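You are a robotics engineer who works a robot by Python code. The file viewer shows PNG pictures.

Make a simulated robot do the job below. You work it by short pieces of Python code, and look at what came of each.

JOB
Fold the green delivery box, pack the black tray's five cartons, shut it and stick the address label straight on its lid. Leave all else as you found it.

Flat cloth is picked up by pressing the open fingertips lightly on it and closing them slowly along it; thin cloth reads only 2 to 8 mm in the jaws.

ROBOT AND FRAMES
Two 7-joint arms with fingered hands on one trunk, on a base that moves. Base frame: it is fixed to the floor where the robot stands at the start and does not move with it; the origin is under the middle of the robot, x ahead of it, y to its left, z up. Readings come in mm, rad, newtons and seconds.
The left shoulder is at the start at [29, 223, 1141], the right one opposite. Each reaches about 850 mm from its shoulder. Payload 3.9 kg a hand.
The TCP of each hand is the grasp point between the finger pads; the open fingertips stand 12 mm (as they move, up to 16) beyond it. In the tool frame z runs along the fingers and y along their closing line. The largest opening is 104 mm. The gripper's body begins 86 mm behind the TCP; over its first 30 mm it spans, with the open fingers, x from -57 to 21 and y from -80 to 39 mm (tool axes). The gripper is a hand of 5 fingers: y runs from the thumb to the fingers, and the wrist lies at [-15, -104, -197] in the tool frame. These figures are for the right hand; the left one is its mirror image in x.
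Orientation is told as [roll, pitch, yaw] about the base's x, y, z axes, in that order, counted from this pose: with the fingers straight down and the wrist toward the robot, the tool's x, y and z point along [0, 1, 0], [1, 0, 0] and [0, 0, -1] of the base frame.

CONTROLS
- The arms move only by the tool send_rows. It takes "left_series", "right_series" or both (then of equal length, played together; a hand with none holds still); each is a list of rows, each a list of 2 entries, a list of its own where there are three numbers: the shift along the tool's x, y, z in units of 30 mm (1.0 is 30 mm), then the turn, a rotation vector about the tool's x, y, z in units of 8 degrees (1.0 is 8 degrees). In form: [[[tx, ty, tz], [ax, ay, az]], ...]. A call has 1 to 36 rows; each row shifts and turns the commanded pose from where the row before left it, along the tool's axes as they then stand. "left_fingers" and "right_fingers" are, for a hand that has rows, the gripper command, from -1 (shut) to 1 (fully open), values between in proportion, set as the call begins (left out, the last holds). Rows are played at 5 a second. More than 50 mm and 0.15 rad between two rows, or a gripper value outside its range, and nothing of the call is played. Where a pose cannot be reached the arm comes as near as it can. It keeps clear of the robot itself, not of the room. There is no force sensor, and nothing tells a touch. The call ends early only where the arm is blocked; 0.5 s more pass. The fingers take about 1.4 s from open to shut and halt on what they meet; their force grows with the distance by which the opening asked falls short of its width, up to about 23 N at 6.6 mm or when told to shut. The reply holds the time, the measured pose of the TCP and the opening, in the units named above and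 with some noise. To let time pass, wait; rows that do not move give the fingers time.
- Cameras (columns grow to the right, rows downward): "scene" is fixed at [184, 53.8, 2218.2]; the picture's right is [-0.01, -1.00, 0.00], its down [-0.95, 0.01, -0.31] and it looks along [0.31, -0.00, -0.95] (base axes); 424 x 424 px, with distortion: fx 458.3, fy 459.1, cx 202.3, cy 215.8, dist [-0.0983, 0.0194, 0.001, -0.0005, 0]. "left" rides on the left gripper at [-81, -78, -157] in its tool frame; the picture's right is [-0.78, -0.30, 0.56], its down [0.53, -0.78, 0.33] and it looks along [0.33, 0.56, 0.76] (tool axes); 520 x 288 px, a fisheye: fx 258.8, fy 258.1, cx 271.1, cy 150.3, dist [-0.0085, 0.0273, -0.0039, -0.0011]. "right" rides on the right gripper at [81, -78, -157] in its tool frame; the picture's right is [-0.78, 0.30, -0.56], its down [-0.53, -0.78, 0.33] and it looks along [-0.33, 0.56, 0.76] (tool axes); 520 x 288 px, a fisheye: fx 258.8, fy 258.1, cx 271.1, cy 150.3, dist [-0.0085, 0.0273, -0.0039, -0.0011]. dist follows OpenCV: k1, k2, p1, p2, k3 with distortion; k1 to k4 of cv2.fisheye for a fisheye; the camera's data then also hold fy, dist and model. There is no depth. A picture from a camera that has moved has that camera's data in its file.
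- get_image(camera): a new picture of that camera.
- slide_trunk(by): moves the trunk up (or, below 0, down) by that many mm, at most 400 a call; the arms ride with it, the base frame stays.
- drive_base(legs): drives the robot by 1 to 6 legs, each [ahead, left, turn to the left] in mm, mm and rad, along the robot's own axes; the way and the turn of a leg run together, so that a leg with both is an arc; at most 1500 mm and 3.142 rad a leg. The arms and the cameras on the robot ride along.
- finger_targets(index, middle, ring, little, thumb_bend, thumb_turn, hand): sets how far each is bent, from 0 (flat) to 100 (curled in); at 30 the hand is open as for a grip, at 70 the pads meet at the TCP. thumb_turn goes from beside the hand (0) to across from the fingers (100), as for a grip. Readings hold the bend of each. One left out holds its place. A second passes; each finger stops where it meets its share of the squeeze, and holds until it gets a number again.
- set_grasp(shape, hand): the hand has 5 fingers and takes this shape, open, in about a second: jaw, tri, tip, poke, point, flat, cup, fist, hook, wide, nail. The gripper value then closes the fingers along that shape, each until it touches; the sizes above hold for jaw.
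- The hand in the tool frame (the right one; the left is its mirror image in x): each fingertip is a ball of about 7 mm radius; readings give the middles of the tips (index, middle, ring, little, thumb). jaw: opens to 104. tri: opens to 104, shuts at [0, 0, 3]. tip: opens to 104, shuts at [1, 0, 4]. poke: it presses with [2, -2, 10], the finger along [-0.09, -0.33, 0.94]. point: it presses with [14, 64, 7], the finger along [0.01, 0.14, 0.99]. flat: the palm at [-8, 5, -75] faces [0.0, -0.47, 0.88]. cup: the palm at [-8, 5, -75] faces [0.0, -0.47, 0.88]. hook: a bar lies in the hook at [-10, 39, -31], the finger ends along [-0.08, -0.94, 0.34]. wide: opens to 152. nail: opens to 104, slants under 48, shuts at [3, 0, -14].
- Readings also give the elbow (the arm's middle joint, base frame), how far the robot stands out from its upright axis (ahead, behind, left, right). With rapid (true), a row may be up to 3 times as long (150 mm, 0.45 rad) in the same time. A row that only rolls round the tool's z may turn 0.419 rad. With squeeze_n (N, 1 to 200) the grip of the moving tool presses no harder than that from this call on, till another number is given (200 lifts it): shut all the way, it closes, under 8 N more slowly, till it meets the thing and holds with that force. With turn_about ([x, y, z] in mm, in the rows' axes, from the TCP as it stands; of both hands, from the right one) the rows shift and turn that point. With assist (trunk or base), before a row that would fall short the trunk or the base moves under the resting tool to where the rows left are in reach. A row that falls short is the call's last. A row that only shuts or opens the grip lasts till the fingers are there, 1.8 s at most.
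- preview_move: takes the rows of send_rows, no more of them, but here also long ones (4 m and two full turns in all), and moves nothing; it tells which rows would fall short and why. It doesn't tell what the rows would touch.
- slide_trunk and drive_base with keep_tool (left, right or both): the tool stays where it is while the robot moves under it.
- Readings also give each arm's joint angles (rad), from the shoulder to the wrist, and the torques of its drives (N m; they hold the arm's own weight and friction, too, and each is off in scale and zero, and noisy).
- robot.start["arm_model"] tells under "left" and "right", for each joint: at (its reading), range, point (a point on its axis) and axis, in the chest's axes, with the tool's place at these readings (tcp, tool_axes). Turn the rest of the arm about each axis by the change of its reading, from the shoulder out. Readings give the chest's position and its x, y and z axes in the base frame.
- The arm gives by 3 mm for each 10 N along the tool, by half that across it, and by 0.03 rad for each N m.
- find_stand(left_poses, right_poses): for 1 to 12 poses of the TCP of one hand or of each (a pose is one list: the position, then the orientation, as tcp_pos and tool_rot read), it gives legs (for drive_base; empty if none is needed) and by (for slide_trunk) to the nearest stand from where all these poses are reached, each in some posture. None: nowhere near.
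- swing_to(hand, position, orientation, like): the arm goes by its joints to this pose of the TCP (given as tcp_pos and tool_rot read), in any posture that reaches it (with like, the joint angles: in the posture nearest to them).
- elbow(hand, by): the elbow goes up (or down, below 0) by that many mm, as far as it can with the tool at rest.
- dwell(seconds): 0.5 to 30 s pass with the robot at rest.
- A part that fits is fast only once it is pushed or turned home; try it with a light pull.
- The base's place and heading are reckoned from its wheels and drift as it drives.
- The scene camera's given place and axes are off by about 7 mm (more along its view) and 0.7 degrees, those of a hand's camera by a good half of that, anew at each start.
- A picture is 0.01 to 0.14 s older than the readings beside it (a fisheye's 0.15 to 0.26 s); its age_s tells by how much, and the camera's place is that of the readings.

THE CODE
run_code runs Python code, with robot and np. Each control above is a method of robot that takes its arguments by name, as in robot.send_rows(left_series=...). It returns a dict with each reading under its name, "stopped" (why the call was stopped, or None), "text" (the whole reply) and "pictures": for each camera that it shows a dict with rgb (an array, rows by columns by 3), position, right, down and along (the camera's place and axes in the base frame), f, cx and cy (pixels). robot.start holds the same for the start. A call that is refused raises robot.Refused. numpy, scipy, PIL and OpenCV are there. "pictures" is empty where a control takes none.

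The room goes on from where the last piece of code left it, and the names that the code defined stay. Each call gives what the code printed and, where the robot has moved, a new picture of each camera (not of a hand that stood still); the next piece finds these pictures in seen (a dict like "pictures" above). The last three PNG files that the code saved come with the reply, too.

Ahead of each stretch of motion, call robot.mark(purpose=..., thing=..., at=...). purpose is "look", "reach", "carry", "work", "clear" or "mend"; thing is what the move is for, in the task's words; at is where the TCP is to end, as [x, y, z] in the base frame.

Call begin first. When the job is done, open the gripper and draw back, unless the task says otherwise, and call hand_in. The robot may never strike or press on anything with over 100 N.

Request:
begin()

```text
The code runs in /workdir/runs/start0.
time: 0.0
left_tcp_pos: [532.4, 45.9, 1109.6]
left_tool_rot: [0.003, 0.0, 0.0]
left_width: 103.6
left_shape: jaw
left_bend: [30.0, 30.0, 30.0, 30.0, 30.0, 97.0]
left_fingertips: [[-6.1, 57.2, 2.6], [10.8, 59.6, 3.4], [28.4, 60.5, -0.9], [43.1, 57.2, -18.5], [-0.1, -59.2, 1.8]]
left_joint angles: [1.822, 0.393, -1.285, 1.637, -1.99, 1.686, -1.984]
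left_joint torques: [17.36, -0.53, 6.97, -0.65, -0.74, -0.23, -0.04]
left_elbow: [332.4, 329.6, 1202.4]
right_tcp_pos: [369.8, -337.6, 1067.5]
right_tool_rot: [0.002, -0.001, 0.002]
right_width: 103.6
right_shape: jaw
right_bend: [30.0, 30.0, 30.0, 30.0, 30.0, 97.0]
right_fingertips: [[6.2, 58.4, 3.3], [-11.2, 59.7, 3.5], [-27.9, 59.0, -0.2], [-43.3, 57.2, -18.5], [0.0, -59.3, 1.9]]
right_joint angles: [0.286, 1.866, 0.119, 2.295, 1.564, -1.155, 0.806]
right_joint torques: [5.67, 11.82, 6.27, -3.09, -0.48, 0.55, 0.1]
right_elbow: [28.4, -539.5, 1238.6]
trunk travel left (down, up): [-258.0, 133.0]
robot x, y, heading: [1.0, -0.9, -0.004]
stands out: [608.0, 390.0, 400.0, 615.0]
chest position: [-8.9, -0.2, 1141.8]
chest axes: [[0.9978, 0.0001, -0.0661], [0.0, 1.0, 0.0014], [0.0661, -0.0014, 0.9978]]
at 0 s; pictures: scene, right, left
```

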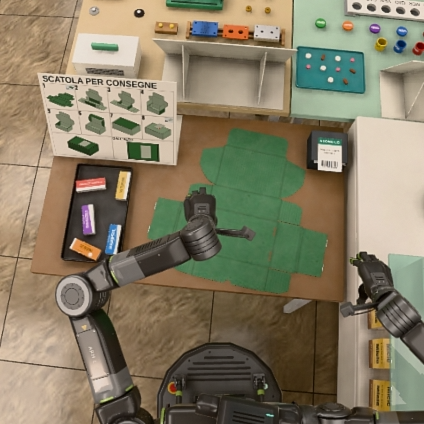

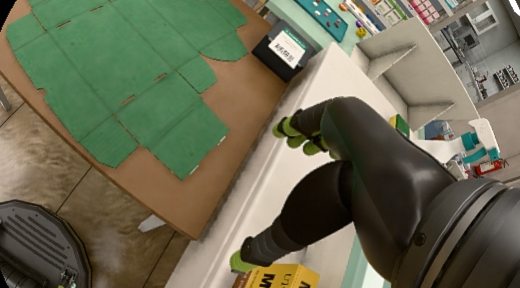

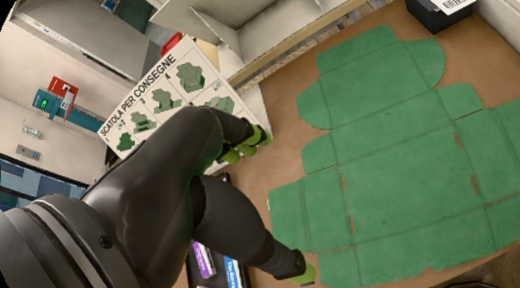

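```python
import os, cv2
from PIL import Image
print(os.getcwd(), os.listdir('.'))
print(robot.start.keys())
for k,v in robot.start.items():
    if k not in('pictures','text'): print(k, v)
P=robot.start['pictures']
for c in P:
    print(c,{k:v for k,v in P[c].items() if k!='rgb'})
def up(img,box=None,s=3,name='a.png'):
    a=img
    if box: a=a[box[1]:box[3],box[0]:box[2]]
    Image.fromarray(a).resize((int(a.shape[1]*s),int(a.shape[0]*s)),Image.LANCZOS).save(name)
up(P['scene']['rgb'],(20,100,370,320),4,'a.png')
up(P['scene']['rgb'],(30,65,190,175),7,'b.png')
up(P['left']['rgb'],None,3,'c.png')
print([m for m in dir(robot) if not m.startswith('_')])
```

```text
/workdir/runs/start0 ['now.json', '.link', '.new', '.mark', '.shown', 'printed.txt', 'pics']
dict_keys(['stopped', 'text', 'time', 'left_tcp_pos', 'left_tool_rot', 'left_width', 'left_shape', 'left_bend', 'left_fingertips', 'left_joint angles', 'left_joint torques', 'left_elbow', 'right_tcp_pos', 'right_tool_rot', 'right_width', 'right_shape', 'right_bend', 'right_fingertips', 'right_joint angles', 'right_joint torques', 'right_elbow', 'trunk travel left (down, up)', 'robot x, y, heading', 'stands out', 'chest position', 'chest axes', 'pictures', 'arm_model'])
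stopped None
time 0.0
left_tcp_pos [532.4, 45.9, 1109.6]
left_tool_rot [0.003, 0.0, 0.0]
left_width 103.6
left_shape jaw
left_bend [30.0, 30.0, 30.0, 30.0, 30.0, 97.0]
left_fingertips [[-6.1, 57.2, 2.6], [10.8, 59.6, 3.4], [28.4, 60.5, -0.9], [43.1, 57.2, -18.5], [-0.1, -59.2, 1.8]]
left_joint angles [1.822, 0.393, -1.285, 1.637, -1.99, 1.686, -1.984]
left_joint torques [17.36, -0.53, 6.97, -0.65, -0.74, -0.23, -0.04]
left_elbow [332.4, 329.6, 1202.4]
right_tcp_pos [369.8, -337.6, 1067.5]
right_tool_rot [0.002, -0.001, 0.002]
right_width 103.6
right_shape jaw
right_bend [30.0, 30.0, 30.0, 30.0, 30.0, 97.0]
right_fingertips [[6.2, 58.4, 3.3], [-11.2, 59.7, 3.5], [-27.9, 59.0, -0.2], [-43.3, 57.2, -18.5], [0.0, -59.3, 1.9]]
right_joint angles [0.286, 1.866, 0.119, 2.295, 1.564, -1.155, 0.806]
right_joint torques [5.67, 11.82, 6.27, -3.09, -0.48, 0.55, 0.1]
right_elbow [28.4, -539.5, 1238.6]
trunk travel left (down, up) [-258.0, 133.0]
robot x, y, heading [1.0, -0.9, -0.004]
stands out [608.0, 390.0, 400.0, 615.0]
chest position [-8.9, -0.2, 1141.8]
chest axes [[0.9978, 0.0001, -0.0661], [0.0, 1.0, 0.0014], [0.0661, -0.0014, 0.9978]]
arm_model {'left': {'at': [1.82143, 0.3934, -1.28526, 1.63642, -1.98933, 1.68634, -1.98426], 'range': [[-1.15192, 2.96706], [-0.40143, 2.56563], [-2.56563, 2.56563], [0.03491, 2.51327], [-2.86234, 2.86234], [-2.00713, 2.00713], [-3.00197, 3.00197]], 'point': [[39.1, 155.2, 0.4], [39.1, 224.7, 0.3], [127.1, 262.4, 22.8], [338.0, 332.6, 82.6], [378.1, 251.1, 121.5], [424.8, 64.2, 193.4], [460.7, 64.1, 151.8]], 'axis': [[-0.0001, -1.0, 0.0014], [-0.2487, 0.0014, 0.9686], [-0.8947, -0.3835, -0.2292], [0.3432, -0.2614, -0.9022], [-0.2268, 0.909, -0.3497], [0.6934, 0.4028, 0.5975], [-0.6533, 0.0015, 0.7571]], 'slides': [False, False, False, False, False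, False, False], 'tcp': [542.0, 48.8, 3.6], 'tool_axes': [[0.0002, 1.0, -0.0018], [0.9978, 0.0, 0.0661], [0.0661, -0.0018, -0.9978]]}, 'right': {'at': [0.28606, 1.86488, 0.11868, 2.29581, 1.56451, -1.15471, 0.80669], 'range': [[-1.15192, 2.96706], [-0.40143, 2.56563], [-2.56563, 2.56563], [0.03491, 2.51327], [-2.86234, 2.86234], [-2.00713, 2.00713], [-3.00197, 3.00197]], 'point': [[39.1, -151.9, 0.8], [39.1, -221.4, 0.9], [31.0, -315.5, 28.4], [30.6, -534.1, 100.2], [113.5, -484.1, 119.9], [266.4, -348.3, 141.7], [302.3, -348.4, 100.1]], 'axis': [[-0.0001, -1.0, 0.0014], [-0.9591, -0.0003, -0.2829], [-0.0821, -0.9566, 0.2794], [-0.3824, 0.2892, 0.8776], [0.7433, 0.6604, 0.1063], [0.5464, -0.6912, 0.473], [0.6534, -0.0015, -0.757]], 'slides': [False, False, False, False, False, False, False], 'tcp': [383.7, -333.7, -48.2], 'tool_axes': [[0.0002, 1.0, -0.0018], [0.9978, -0.0001, 0.0662], [0.0662, -0.0018, -0.9978]]}}
scene {'position': array([ 184. ,   53.8, 2218.2]), 'right': array([-0.0109, -0.9999,  0.    ]), 'down': array([-0.9494,  0.0103, -0.314 ]), 'along': array([ 0.314 , -0.0034, -0.9494]), 'f': 458.3, 'cx': 202.3, 'cy': 215.8, 'fy': 459.1, 'dist': array([-0.0983,  0.0194,  0.001 , -0.0005,  0.    ]), 'model': 'radial', 'age_s': 0.013}
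right {'position': array([ 292.8, -255.8, 1224. ]), 'right': array([ 0.2968, -0.7762,  0.5563]), 'down': array([-0.7759, -0.5356, -0.3333]), 'along': array([ 0.5567, -0.3327, -0.7612]), 'f': 258.8, 'cx': 271.1, 'cy': 150.3, 'fy': 258.1, 'dist': array([-0.0085,  0.0273, -0.0039, -0.0011]), 'model': 'fisheye', 'age_s': 0.214}
left {'position': array([ 453.9,  -35.7, 1265.4]), 'right': array([-0.2987, -0.7747, -0.5574]), 'down': array([-0.7761,  0.5372, -0.3305]), 'along': array([ 0.5555,  0.3338, -0.7616]), 'f': 258.8, 'cx': 271.1, 'cy': 150.3, 'fy': 258.1, 'dist': array([-0.0085,  0.0273, -0.0039, -0.0011]), 'model': 'fisheye', 'age_s': 0.169}
['Refused', 'start']
at 0 s; pictures: a.png, b.png, c.png
```

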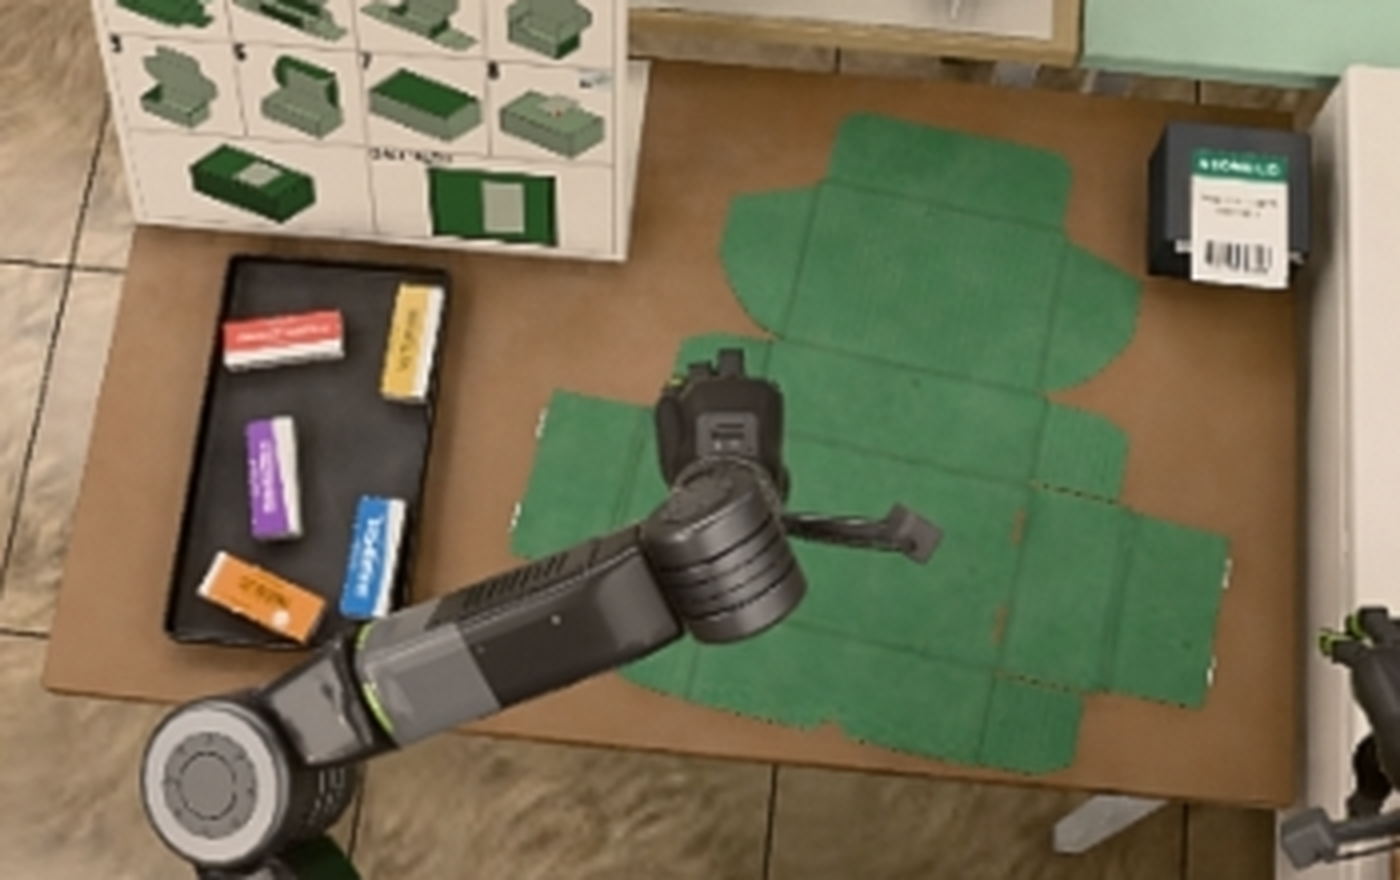

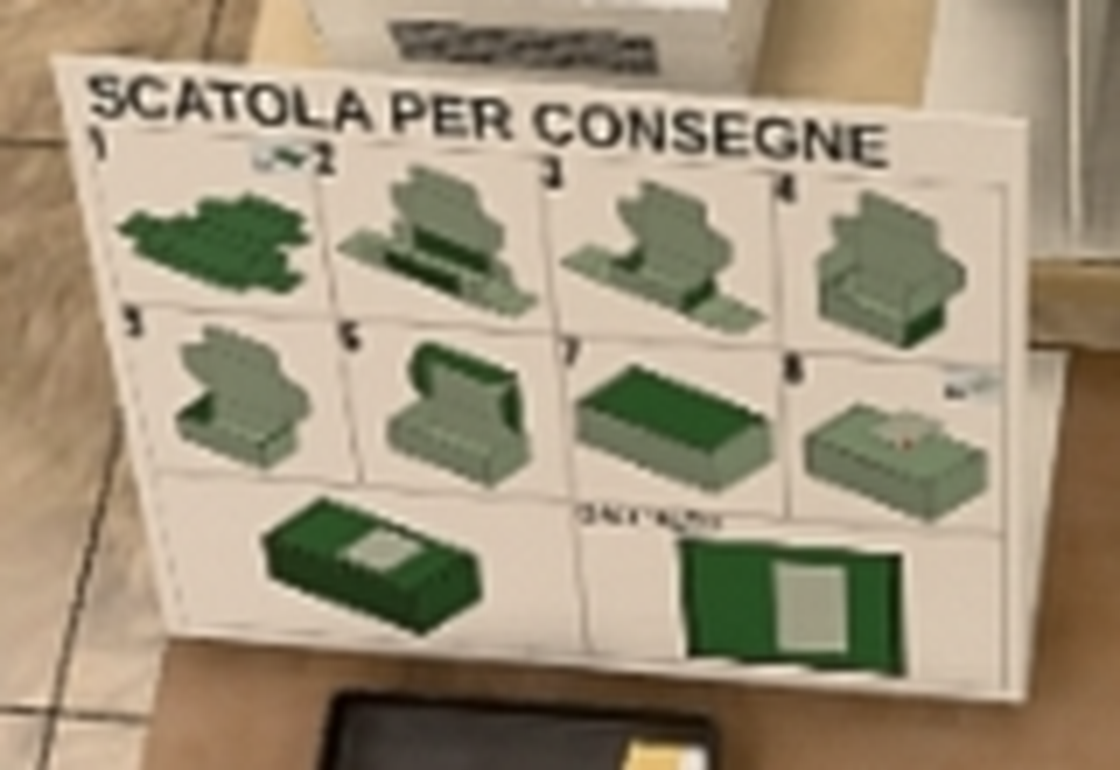

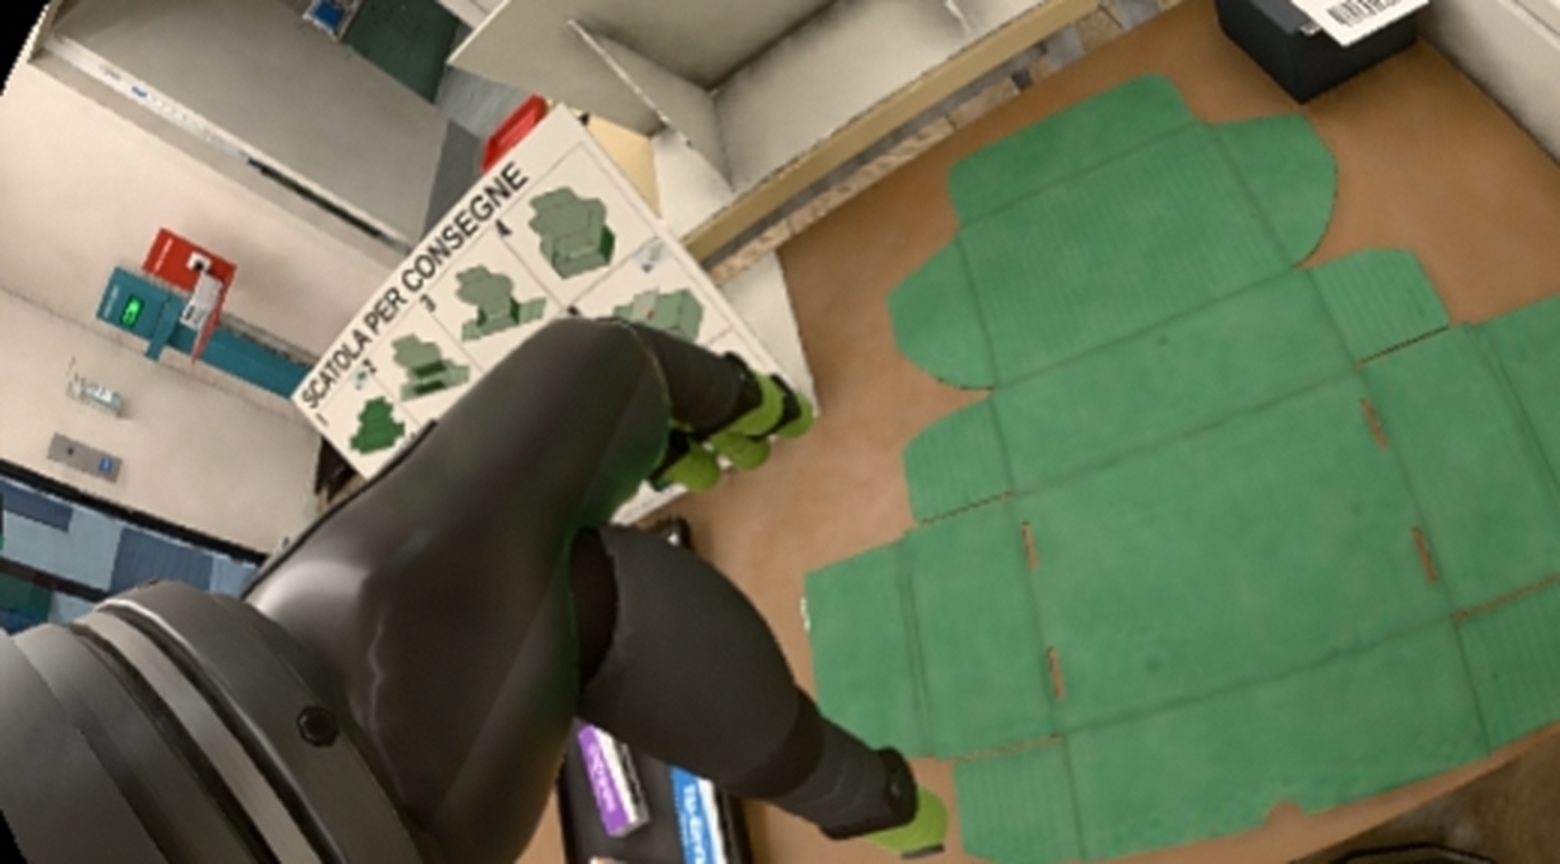

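```python
lib = r'''
import numpy as np, cv2
from PIL import Image, ImageDraw
from scipy.spatial.transform import Rotation as Rot
def up(img,box=None,s=3,name='a.png',grid=0):
    a=np.clip(img,0,255).astype(np.uint8)
    if box is None: box=(0,0,a.shape[1],a.shape[0])
    a=a[box[1]:box[3],box[0]:box[2]]
    im=Image.fromarray(a).resize((int(a.shape[1]*s),int(a.shape[0]*s)),Image.LANCZOS)
    if grid:
        d=ImageDraw.Draw(im)
        for x in range((box[0]//grid+1)*grid,box[2],grid):
            X=(x-box[0]+.5)*s; d.line([(X,0),(X,8)],fill=(255,255,0)); d.text((X+2,8),str(x),fill=(255,255,0))
        for y in range((box[1]//grid+1)*grid,box[3],grid):
            Y=(y-box[1]+.5)*s; d.line([(0,Y),(8,Y)],fill=(255,255,0)); d.text((10,Y-4),str(y),fill=(255,255,0))
    im.save(name); return im
def camR(c): return np.array([c['right'],c['down'],c['along']],float)
def Kof(c): return np.array([[c['f'],0,c['cx']],[0,c['fy'],c['cy']],[0,0,1.]])
def proj(c,P):
    P=np.asarray(P,float); sh=P.shape[:-1]; Q=(P.reshape(-1,3)-c['position'])@camR(c).T
    d=c['dist']
    if c['model']=='fisheye':
        r=np.hypot(Q[:,0],Q[:,1])+1e-9; th=np.arctan2(r,Q[:,2])
        td=th*(1+d[0]*th**2+d[1]*th**4+d[2]*th**6+d[3]*th**8)
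        td=np.where(th>1.7,10,td)
        x=Q[:,0]/r*td;y=Q[:,1]/r*td
    else:
        a=Q[:,0]/Q[:,2];b=Q[:,1]/Q[:,2];r2=a*a+b*b
        k=1+d[0]*r2+d[1]*r2*r2+d[4]*r2**3
        x=a*k+2*d[2]*a*b+d[3]*(r2+2*a*a); y=b*k+d[2]*(r2+2*b*b)+2*d[3]*a*b
    return np.stack([c['f']*x+c['cx'],c['fy']*y+c['cy']],-1).reshape(sh+(2,))
def ray(c,uv):
    uv=np.asarray(uv,float); sh=uv.shape[:-1]; u=uv.reshape(-1,2)
    d=c['dist']
    if c['model']=='fisheye':
        x=(u[:,0]-c['cx'])/c['f'];y=(u[:,1]-c['cy'])/c['fy'];td=np.hypot(x,y)+1e-9;th=td.copy()
        for i in range(20): th=td/(1+d[0]*th**2+d[1]*th**4+d[2]*th**6+d[3]*th**8)
        v=np.stack([x/td*np.sin(th),y/td*np.sin(th),np.cos(th)],-1)
    else:
        n=cv2.undistortPoints(u.reshape(-1,1,2),Kof(c),np.array(d,float)).reshape(-1,2)
        v=np.c_[n,np.ones(len(n))]; v/=np.linalg.norm(v,axis=1)[:,None]
    return (v@camR(c)).reshape(sh+(3,))
def onz(c,uv,z):
    r=ray(c,uv); t=(z-c['position'][2])/r[...,2]
    return c['position']+r*t[...,None]
def tri(obs):
    A=np.zeros((3,3));b=np.zeros(3);L=[]
    for c,uv in obs:
        r=ray(c,uv);M=np.eye(3)-np.outer(r,r);A+=M;b+=M@c['position'];L.append((M,c['position']))
    p=np.linalg.solve(A,b)
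    return p,[round(float(np.linalg.norm(M@(p-o))),1) for M,o in L]
def ortho(c,z,xr,yr,s=2,name=None,grid=50):
    xs=np.arange(xr[1],xr[0],-1/s);ys=np.arange(yr[1],yr[0],-1/s)
    X,Y=np.meshgrid(xs,ys,indexing='ij')
    uv=proj(c,np.stack([X,Y,np.full_like(X,z)],-1)).astype(np.float32)
    o=cv2.remap(np.clip(c['rgb'],0,255).astype(np.uint8),uv[...,0],uv[...,1],cv2.INTER_CUBIC)
    if name:
        im=Image.fromarray(o);d=ImageDraw.Draw(im)
        if grid:
          for x in range(int(np.ceil(xr[0]/grid))*grid,int(xr[1]),grid):
            d.text((2,(xr[1]-x)*s-5),str(x),fill=(255,255,0))
            for y in range(int(np.ceil(yr[0]/grid))*grid,int(yr[1]),grid):
                u,v=(yr[1]-y)*s,(xr[1]-x)*s
                d.line([(u-3,v),(u+3,v)],fill=(255,255,0));d.line([(u,v-3),(u,v+3)],fill=(255,255,0))
          for y in range(int(np.ceil(yr[0]/grid))*grid,int(yr[1]),grid): d.text(((yr[1]-y)*s-8,2),str(y),fill=(255,255,0))
        im.save(name)
    return o
R0=np.array([[0,1,0],[1,0,0],[0,0,-1.]]).T
def rpy2R(r): return Rot.from_euler('xyz',r).as_matrix()@R0
def R2rpy(R): return Rot.from_matrix(R@R0.T).as_euler('xyz')
'''
open('lib.py','w').write(lib); exec(lib)
def grab(cam,n=4):
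    L=[robot.get_image(camera=cam) for i in range(n)]
    c=dict(L[-1]['pictures'][cam]); c['rgb']=np.mean([l['pictures'][cam]['rgb'].astype(float) for l in L],0)
    for k in ('position','right','down','along'): c[k]=np.mean([l['pictures'][cam][k] for l in L],0)
    global last; last=L[-1]
    return c
import time
t=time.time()
S0=grab('scene',6);L0=grab('left',6);Rr0=grab('right',6)
print(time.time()-t,last['time'], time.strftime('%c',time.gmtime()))
up(S0['rgb'],(130,110,360,310),6,'a.png',10)
up(L0['rgb'],(250,0,520,288),5,'b.png',10)
up(Rr0['rgb'],(0,0,330,260),5,'c.png',10)
```

```text
Traceback (most recent call last):
  File "code2", line 83, in <module>
    print(time.time()-t,last['time'], time.strftime('%c',time.gmtime()))
                        ~~~~^^^^^^^^
KeyError: 'time'
at 0 s; pictures: none, as the robot has not moved
```

```python
print(last.keys(), last['text'])
up(S0['rgb'],(130,110,360,310),6,'a.png',10)
up(L0['rgb'],(250,0,520,288),5,'b.png',10)
up(Rr0['rgb'],(0,0,330,260),5,'c.png',10)
```

```text
dict_keys(['stopped', 'text', 'taken', 'pictures']) taken
at 0 s; pictures: a.png, b.png, c.png
```

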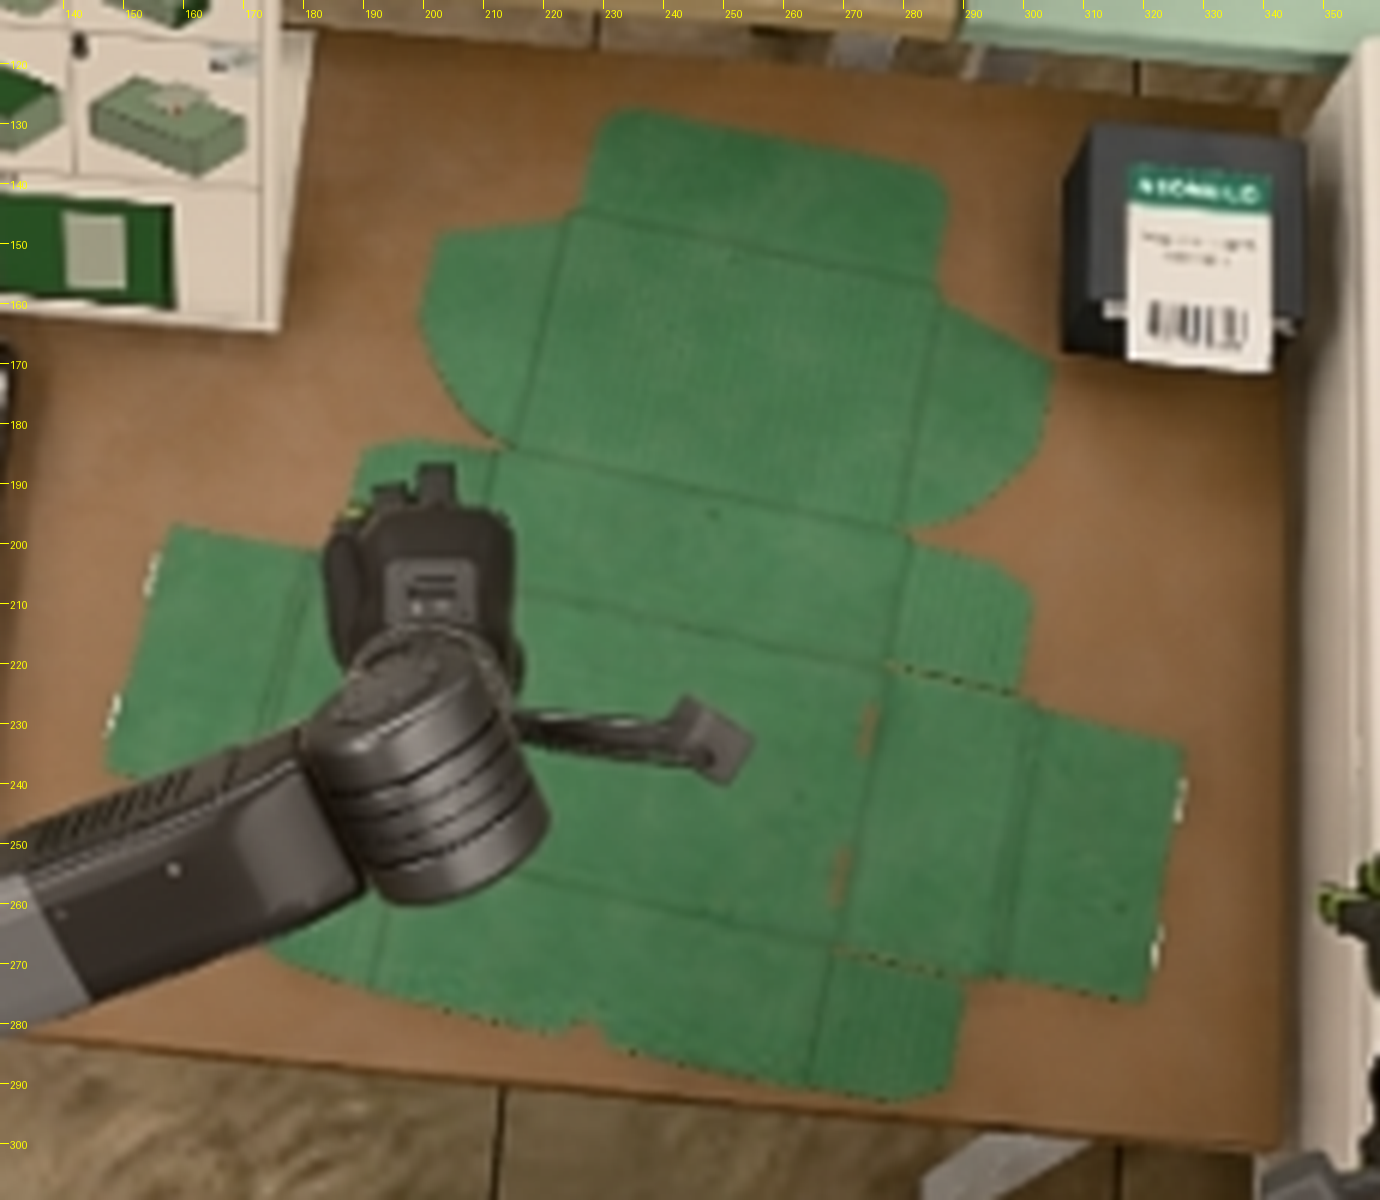

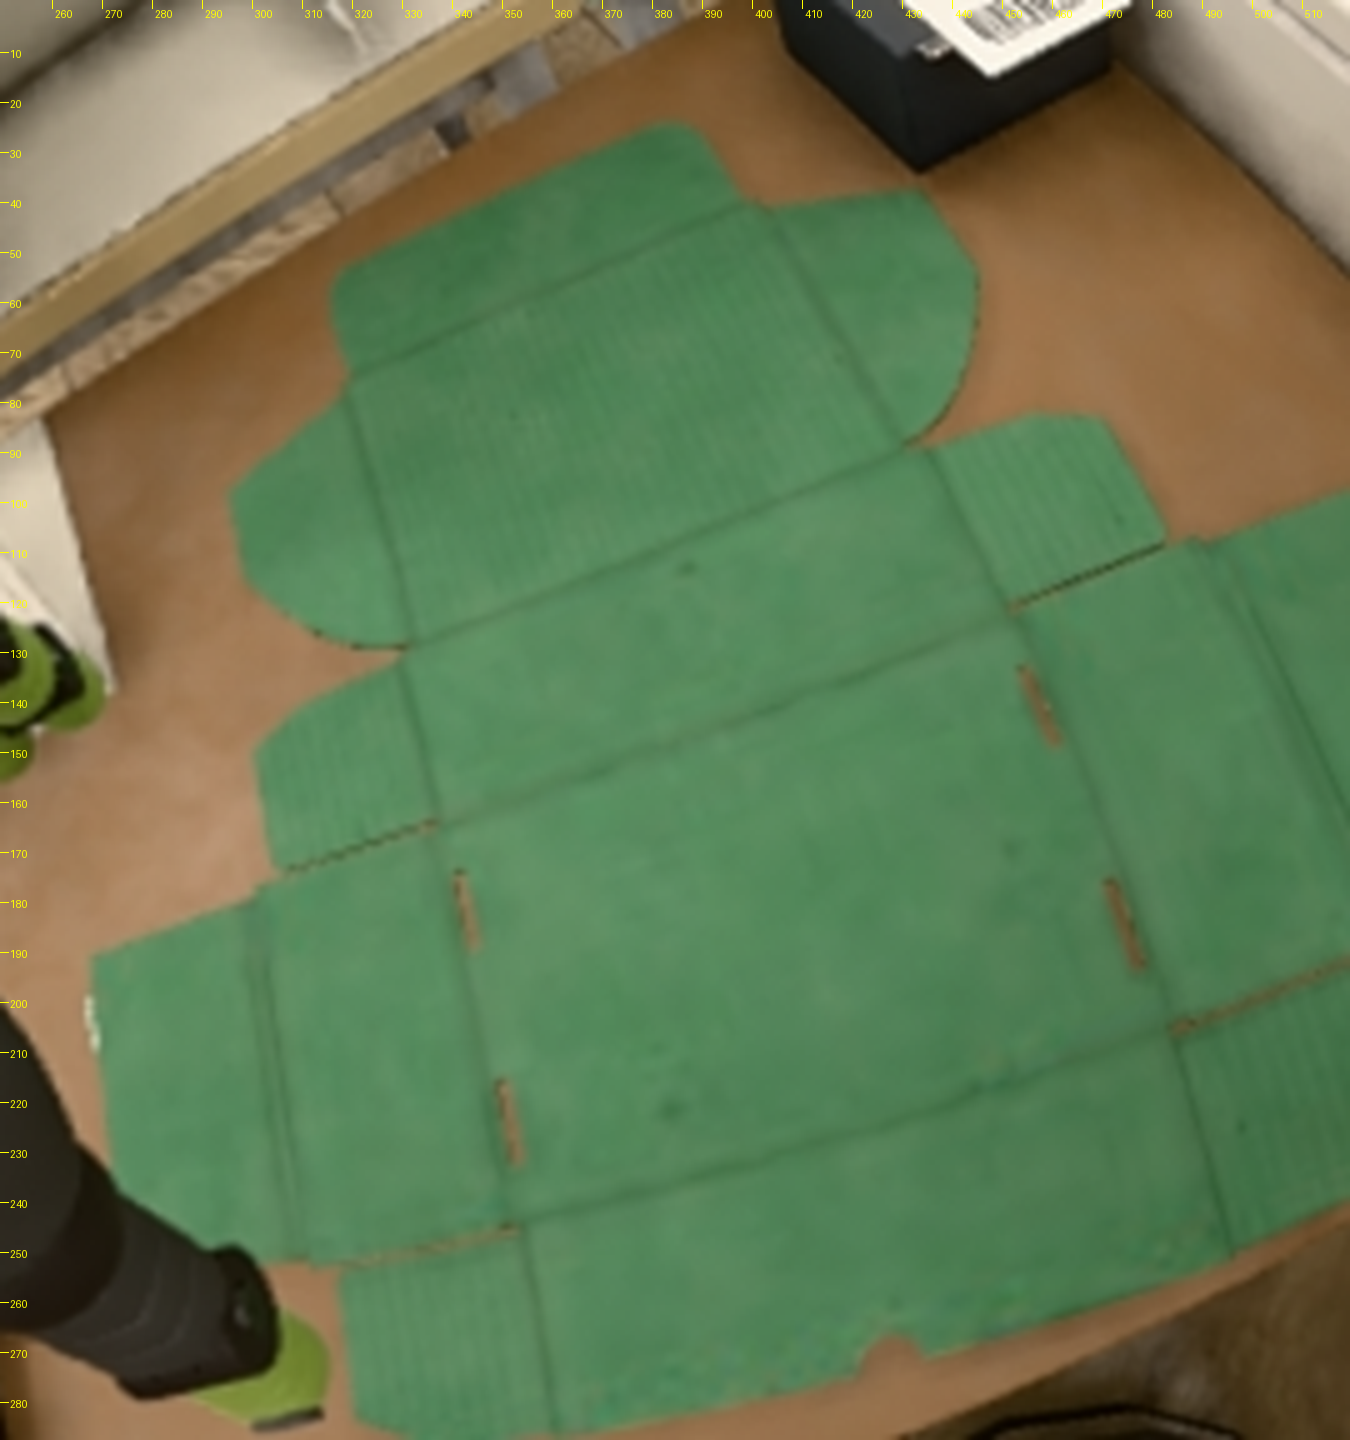

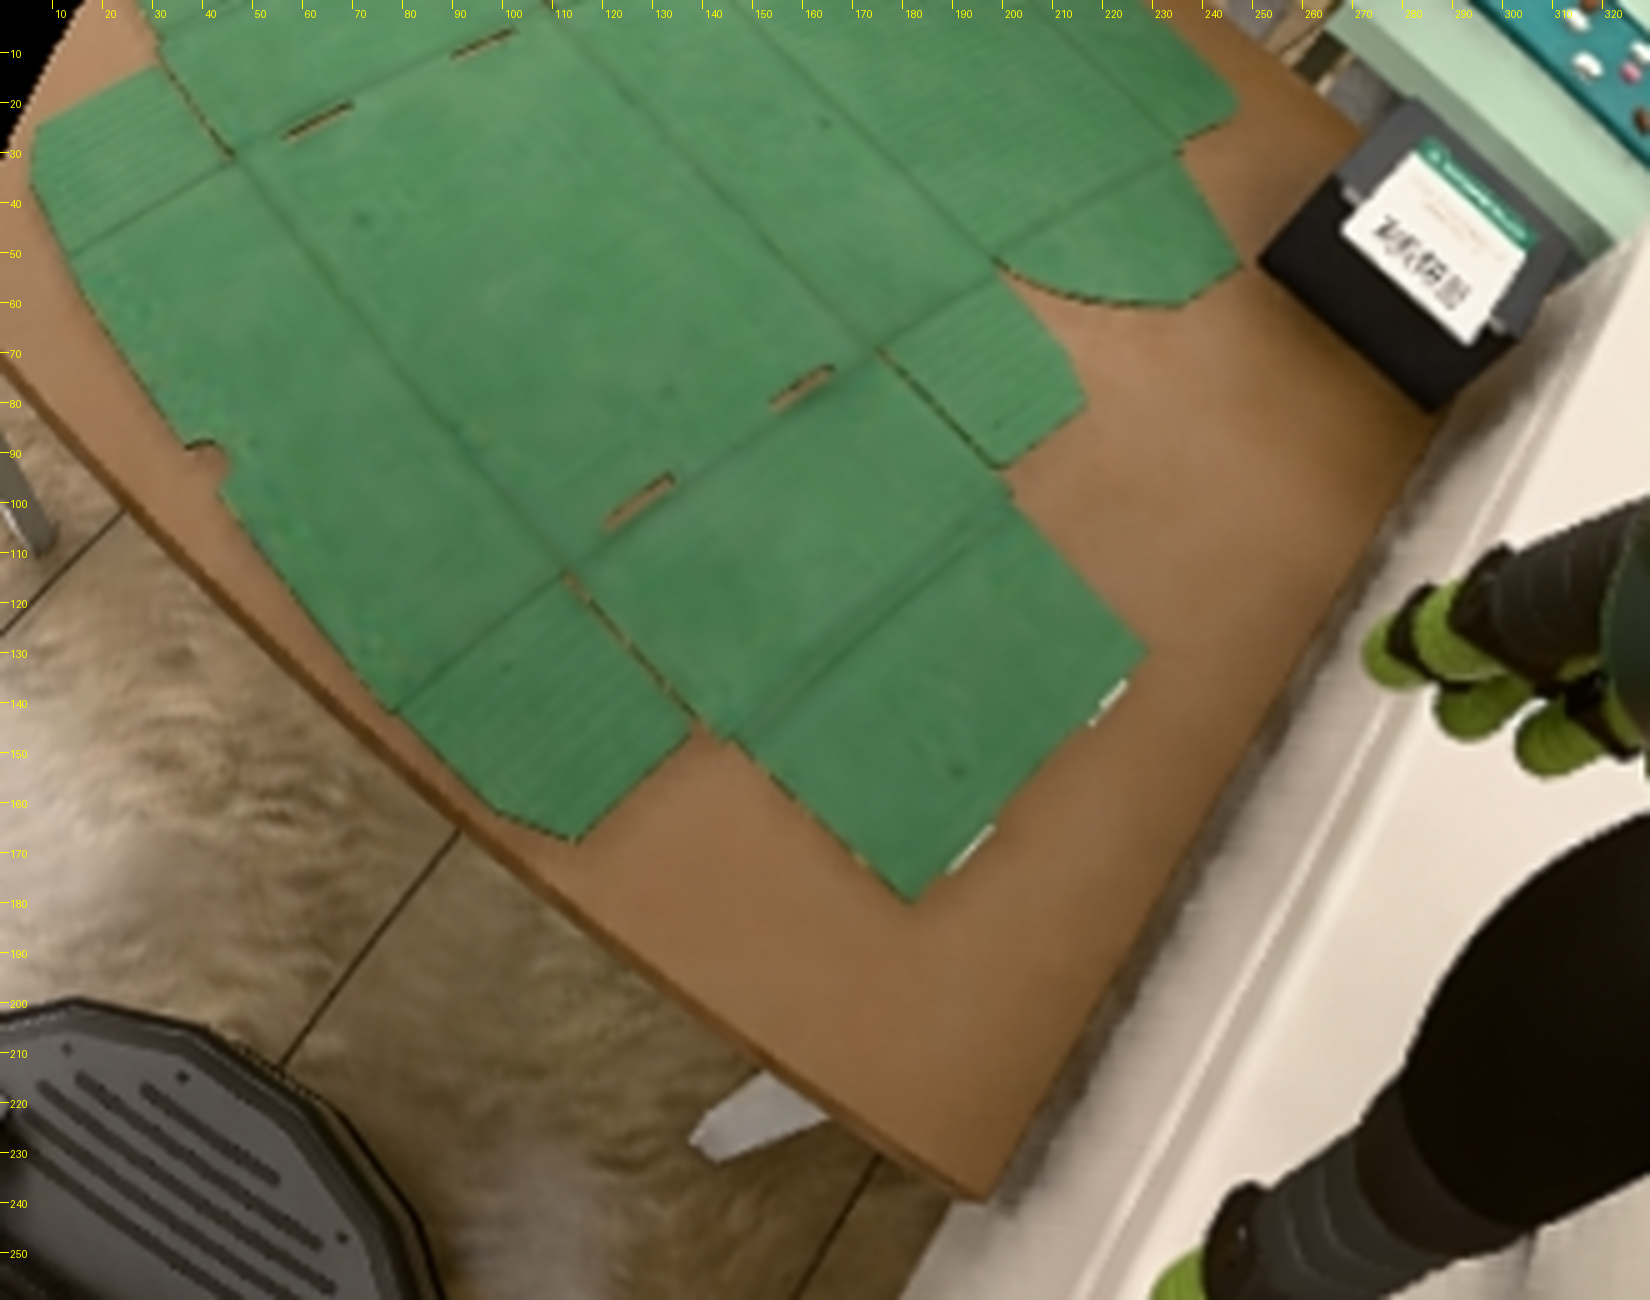

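```python
def px(x,y,box,s): return (box[0]+x/s-.5,box[1]+y/s-.5)
s_=lambda x,y:(S0,px(x,y,(130,110),6))
l_=lambda x,y:(L0,px(x,y,(250,0),5))
r_=lambda x,y:(Rr0,px(x,y,(0,0),5))
pts={'base BR':[s_(885,664),l_(1010,609),r_(877,349)],
'base FR':[s_(835,948),l_(1172,1031),r_(566,572)],
'base FL':[l_(520,1226),r_(235,158)],
'spot':[s_(712,514),l_(686,568),r_(824,123)],
'spot2':[l_(673,1110),r_(362,219)],
'spot3':[s_(1120,907),r_(958,771)],
'lidR':[s_(905,533),l_(905,445),r_(995,261)],
'flapR':[s_(1055,372),l_(921,188),r_(1243,265)],
'innerRB':[s_(1186,747),r_(1151,650)],
'innerRF':[s_(1146,1002),r_(911,905)],
'printer':[s_(1063,352),l_(920,175),r_(1257,259)],
'label FL':[s_(1128,359),l_(992,76),r_(1341,230)],
'label FR':[s_(1272,373),r_(1468,346)],
'label BL':[s_(1128,165),r_(1428,137)],
'label BR':[s_(1272,176),r_(1540,232)],
'tablecorner':[s_(1280,1147),r_(985,1200)],
}
for k,v in pts.items():
    p,e=tri(v); print(k,p.round(1),e, tri(v[1:])[0].round(1) if len(v)==3 else '')
```

```text
base BR [ 616.4 -184.   824. ] [12.3, 9.6, 3.8] [ 606.6 -180.5  830.3]
base FR [ 463.  -147.5  834.6] [10.6, 9.0, 2.6] [ 459.5 -144.8  829.1]
base FL [514.2  74.9 828. ] [3.1, 3.1] 
spot [705.  -94.8 821. ] [11.6, 8.8, 4.4] [693.9 -92.6 828. ]
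spot2 [524.3  10.8 829.2] [2.7, 2.7] 
spot3 [ 490.8 -300.7  819.8] [6.8, 6.8] 
lidR [ 695.1 -197.5  819.4] [11.9, 8.7, 5.4] [ 684.5 -192.1  826.8]
flapR [ 793.  -289.8  816.5] [9.7, 8.1, 6.8] [ 776.3 -281.3  829.2]
innerRB [ 580.4 -344.1  814.3] [7.1, 7.1] 
innerRF [ 436.9 -307.   832. ] [7.4, 7.4] 
printer [ 802.6 -294.9  816.5] [11.5, 10.9, 8.0] [ 779.6 -284.4  833.7]
label FL [ 767.9 -312.5  886.9] [10.2, 9.7, 7.7] [ 747.3 -301.9  900.6]
label FR [ 768.4 -390.7  883.8] [7.2, 7.2] 
label BL [ 889.9 -323.9  887.2] [7.3, 7.3] 
label BR [ 882.6 -401.1  890. ] [8.2, 8.2] 
tablecorner [ 348.3 -341.4  928. ] [7.0, 7.0]
at 0 s; pictures: none, as the robot has not moved
```

```python
ortho(L0,829,(350,930),(-400,300),2,'a.png');ortho(Rr0,829,(350,930),(-400,300),2,'b.png');ortho(S0,829,(350,930),(-450,600),1.5,'c.png')
print(robot.start['text'])
```

```text
time: 0.0
left_tcp_pos: [532.4, 45.9, 1109.6]
left_tool_rot: [0.003, 0.0, 0.0]
left_width: 103.6
left_shape: jaw
left_bend: [30.0, 30.0, 30.0, 30.0, 30.0, 97.0]
left_fingertips: [[-6.1, 57.2, 2.6], [10.8, 59.6, 3.4], [28.4, 60.5, -0.9], [43.1, 57.2, -18.5], [-0.1, -59.2, 1.8]]
left_joint angles: [1.822, 0.393, -1.285, 1.637, -1.99, 1.686, -1.984]
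left_joint torques: [17.36, -0.53, 6.97, -0.65, -0.74, -0.23, -0.04]
left_elbow: [332.4, 329.6, 1202.4]
right_tcp_pos: [369.8, -337.6, 1067.5]
right_tool_rot: [0.002, -0.001, 0.002]
right_width: 103.6
right_shape: jaw
right_bend: [30.0, 30.0, 30.0, 30.0, 30.0, 97.0]
right_fingertips: [[6.2, 58.4, 3.3], [-11.2, 59.7, 3.5], [-27.9, 59.0, -0.2], [-43.3, 57.2, -18.5], [0.0, -59.3, 1.9]]
right_joint angles: [0.286, 1.866, 0.119, 2.295, 1.564, -1.155, 0.806]
right_joint torques: [5.67, 11.82, 6.27, -3.09, -0.48, 0.55, 0.1]
right_elbow: [28.4, -539.5, 1238.6]
trunk travel left (down, up): [-258.0, 133.0]
robot x, y, heading: [1.0, -0.9, -0.004]
stands out: [608.0, 390.0, 400.0, 615.0]
chest position: [-8.9, -0.2, 1141.8]
chest axes: [[0.9978, 0.0001, -0.0661], [0.0, 1.0, 0.0014], [0.0661, -0.0014, 0.9978]]
at 0 s; pictures: a.png, b.png, c.png
```

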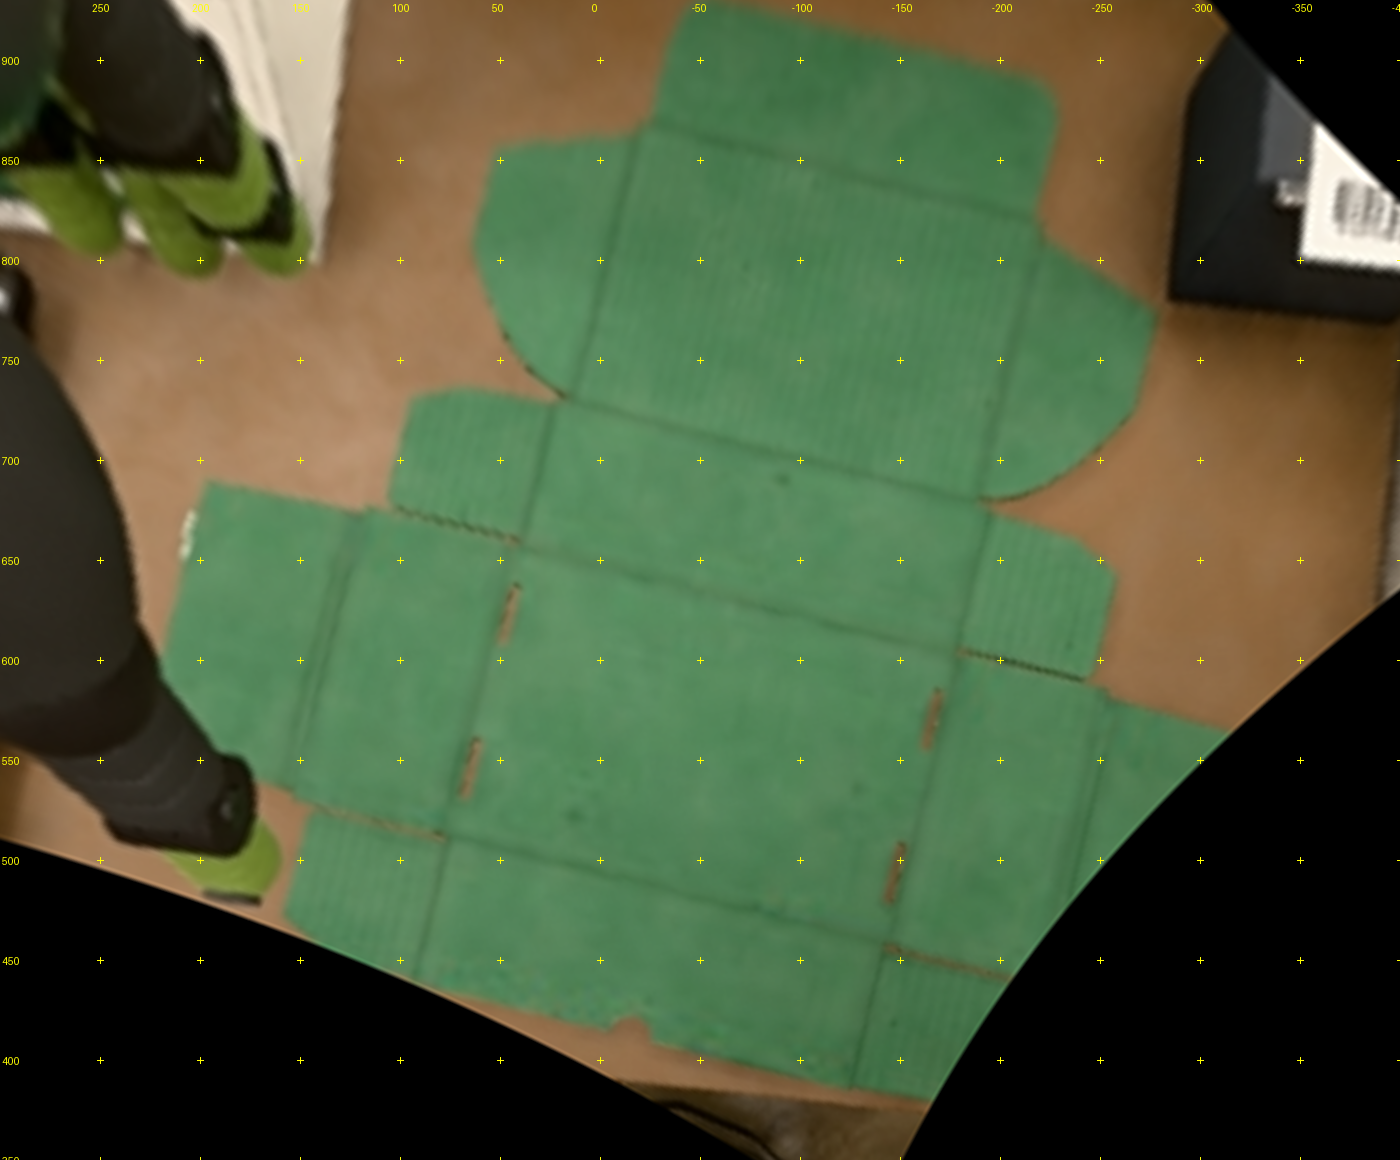

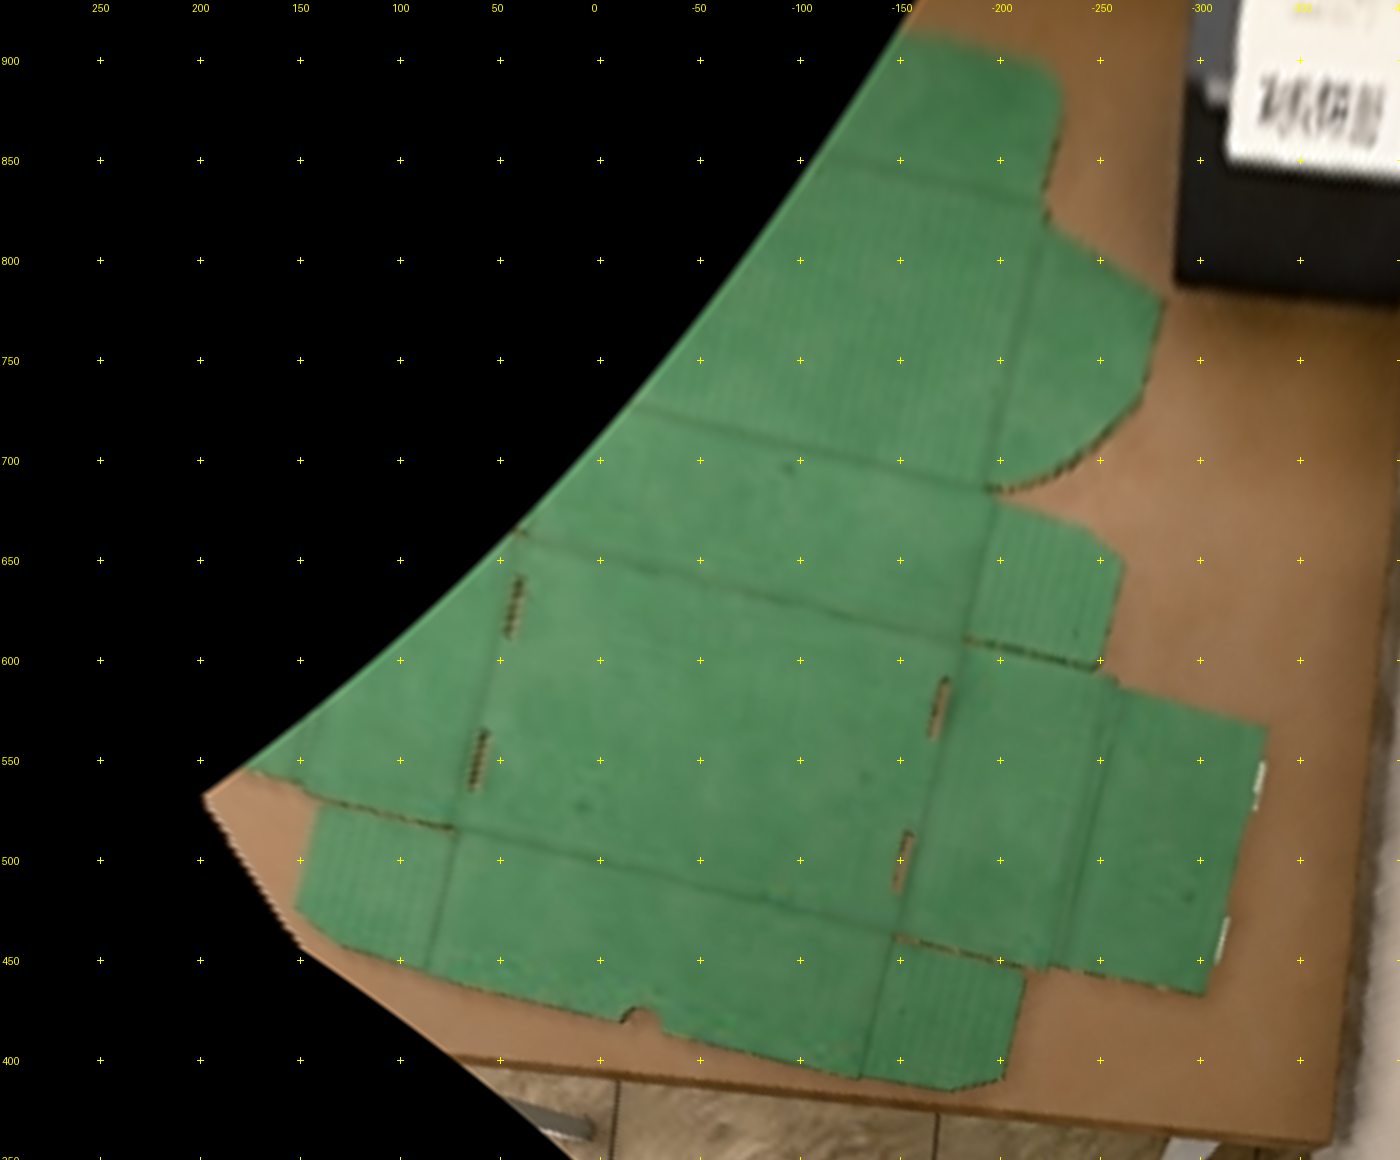

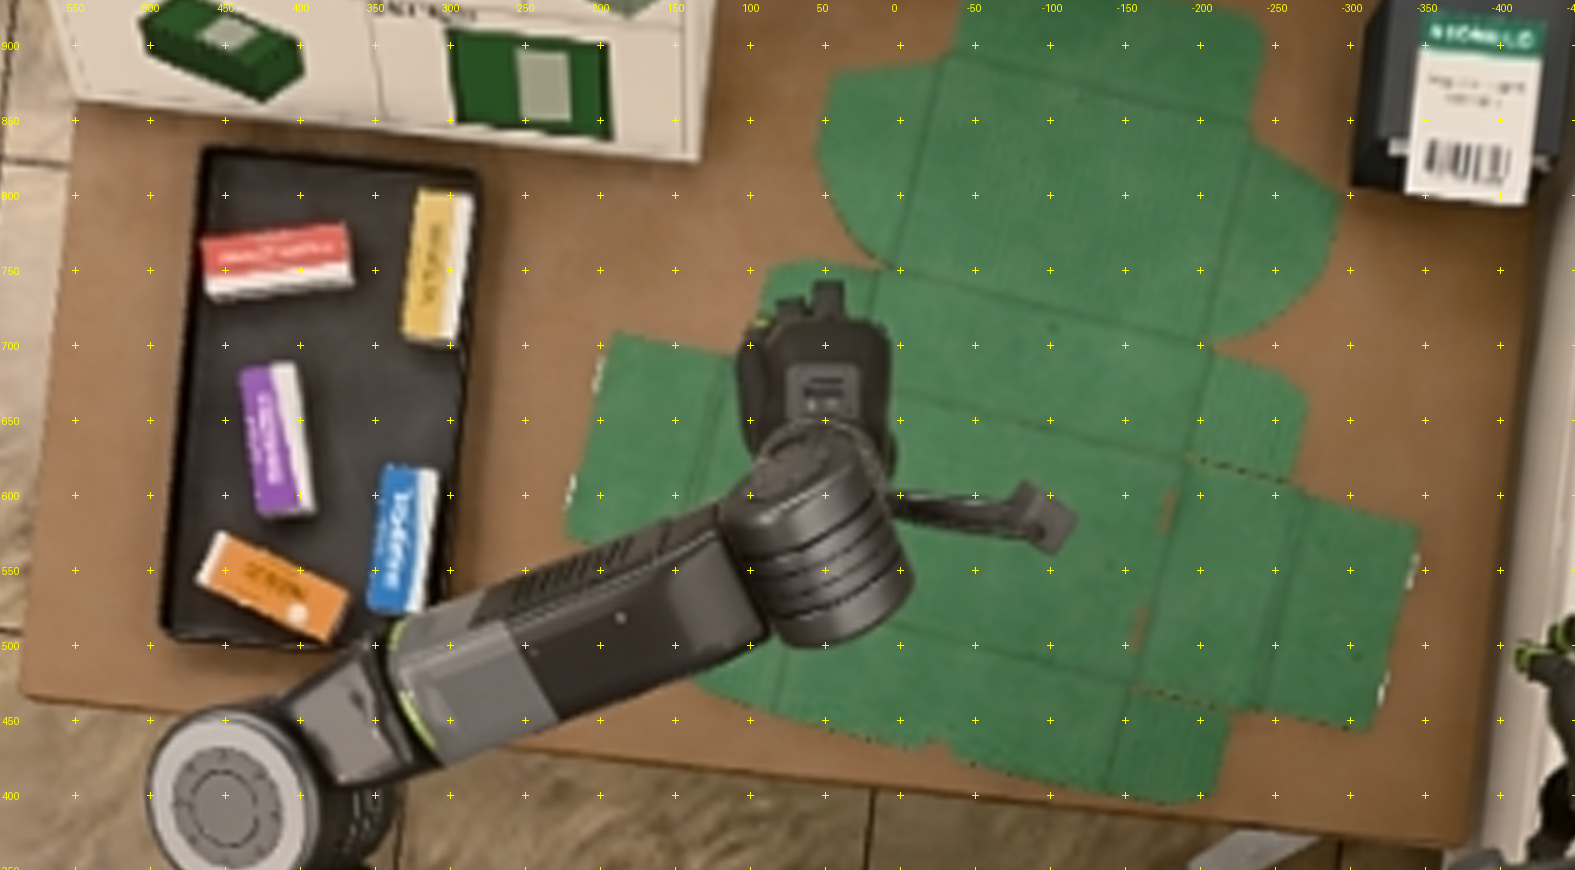

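```python
def tool2w(r,h,p): 
    return np.array(r[h+'_tcp_pos'])+np.asarray(p,float)@rpy2R(r[h+'_tool_rot']).T
st=robot.start
for h,c in (('left',L0),('right',Rr0)):
    print(h,proj(c,tool2w(st,h,st[h+'_fingertips'])).round(1))
    R=rpy2R(st[h+'_tool_rot']);print((c['position']-st[h+'_tcp_pos'])@R, (camR(c)@R).round(4))
up(L0['rgb']*1.6,(200,100,330,288),7,'a.png',10)
up(Rr0['rgb']*1.6,(215,85,360,288),7,'b.png',10)
up(L0['rgb'],(90,30,275,170),8,'c.png',10)
```

```text
left [[258.6 135.9]
 [243.9 144.8]
 [226.4 152.9]
 [202.  158.2]
 [299.7 271.9]]
[ -81.1322335   -78.5        -156.04409853] [[-0.7764 -0.2987  0.5551]
 [ 0.5362 -0.7761  0.3321]
 [ 0.3315  0.5555  0.7626]]
right [[282.6 137.1]
 [297.8 146.9]
 [313.8 156.1]
 [339.6 160.3]
 [242.1 274.7]]
[  82.2668257   -76.67970772 -156.41253727] [[-0.7757  0.2958 -0.5576]
 [-0.5347 -0.7773  0.3315]
 [-0.3353  0.5553  0.7611]]
at 0 s; pictures: a.png, b.png, c.png
```

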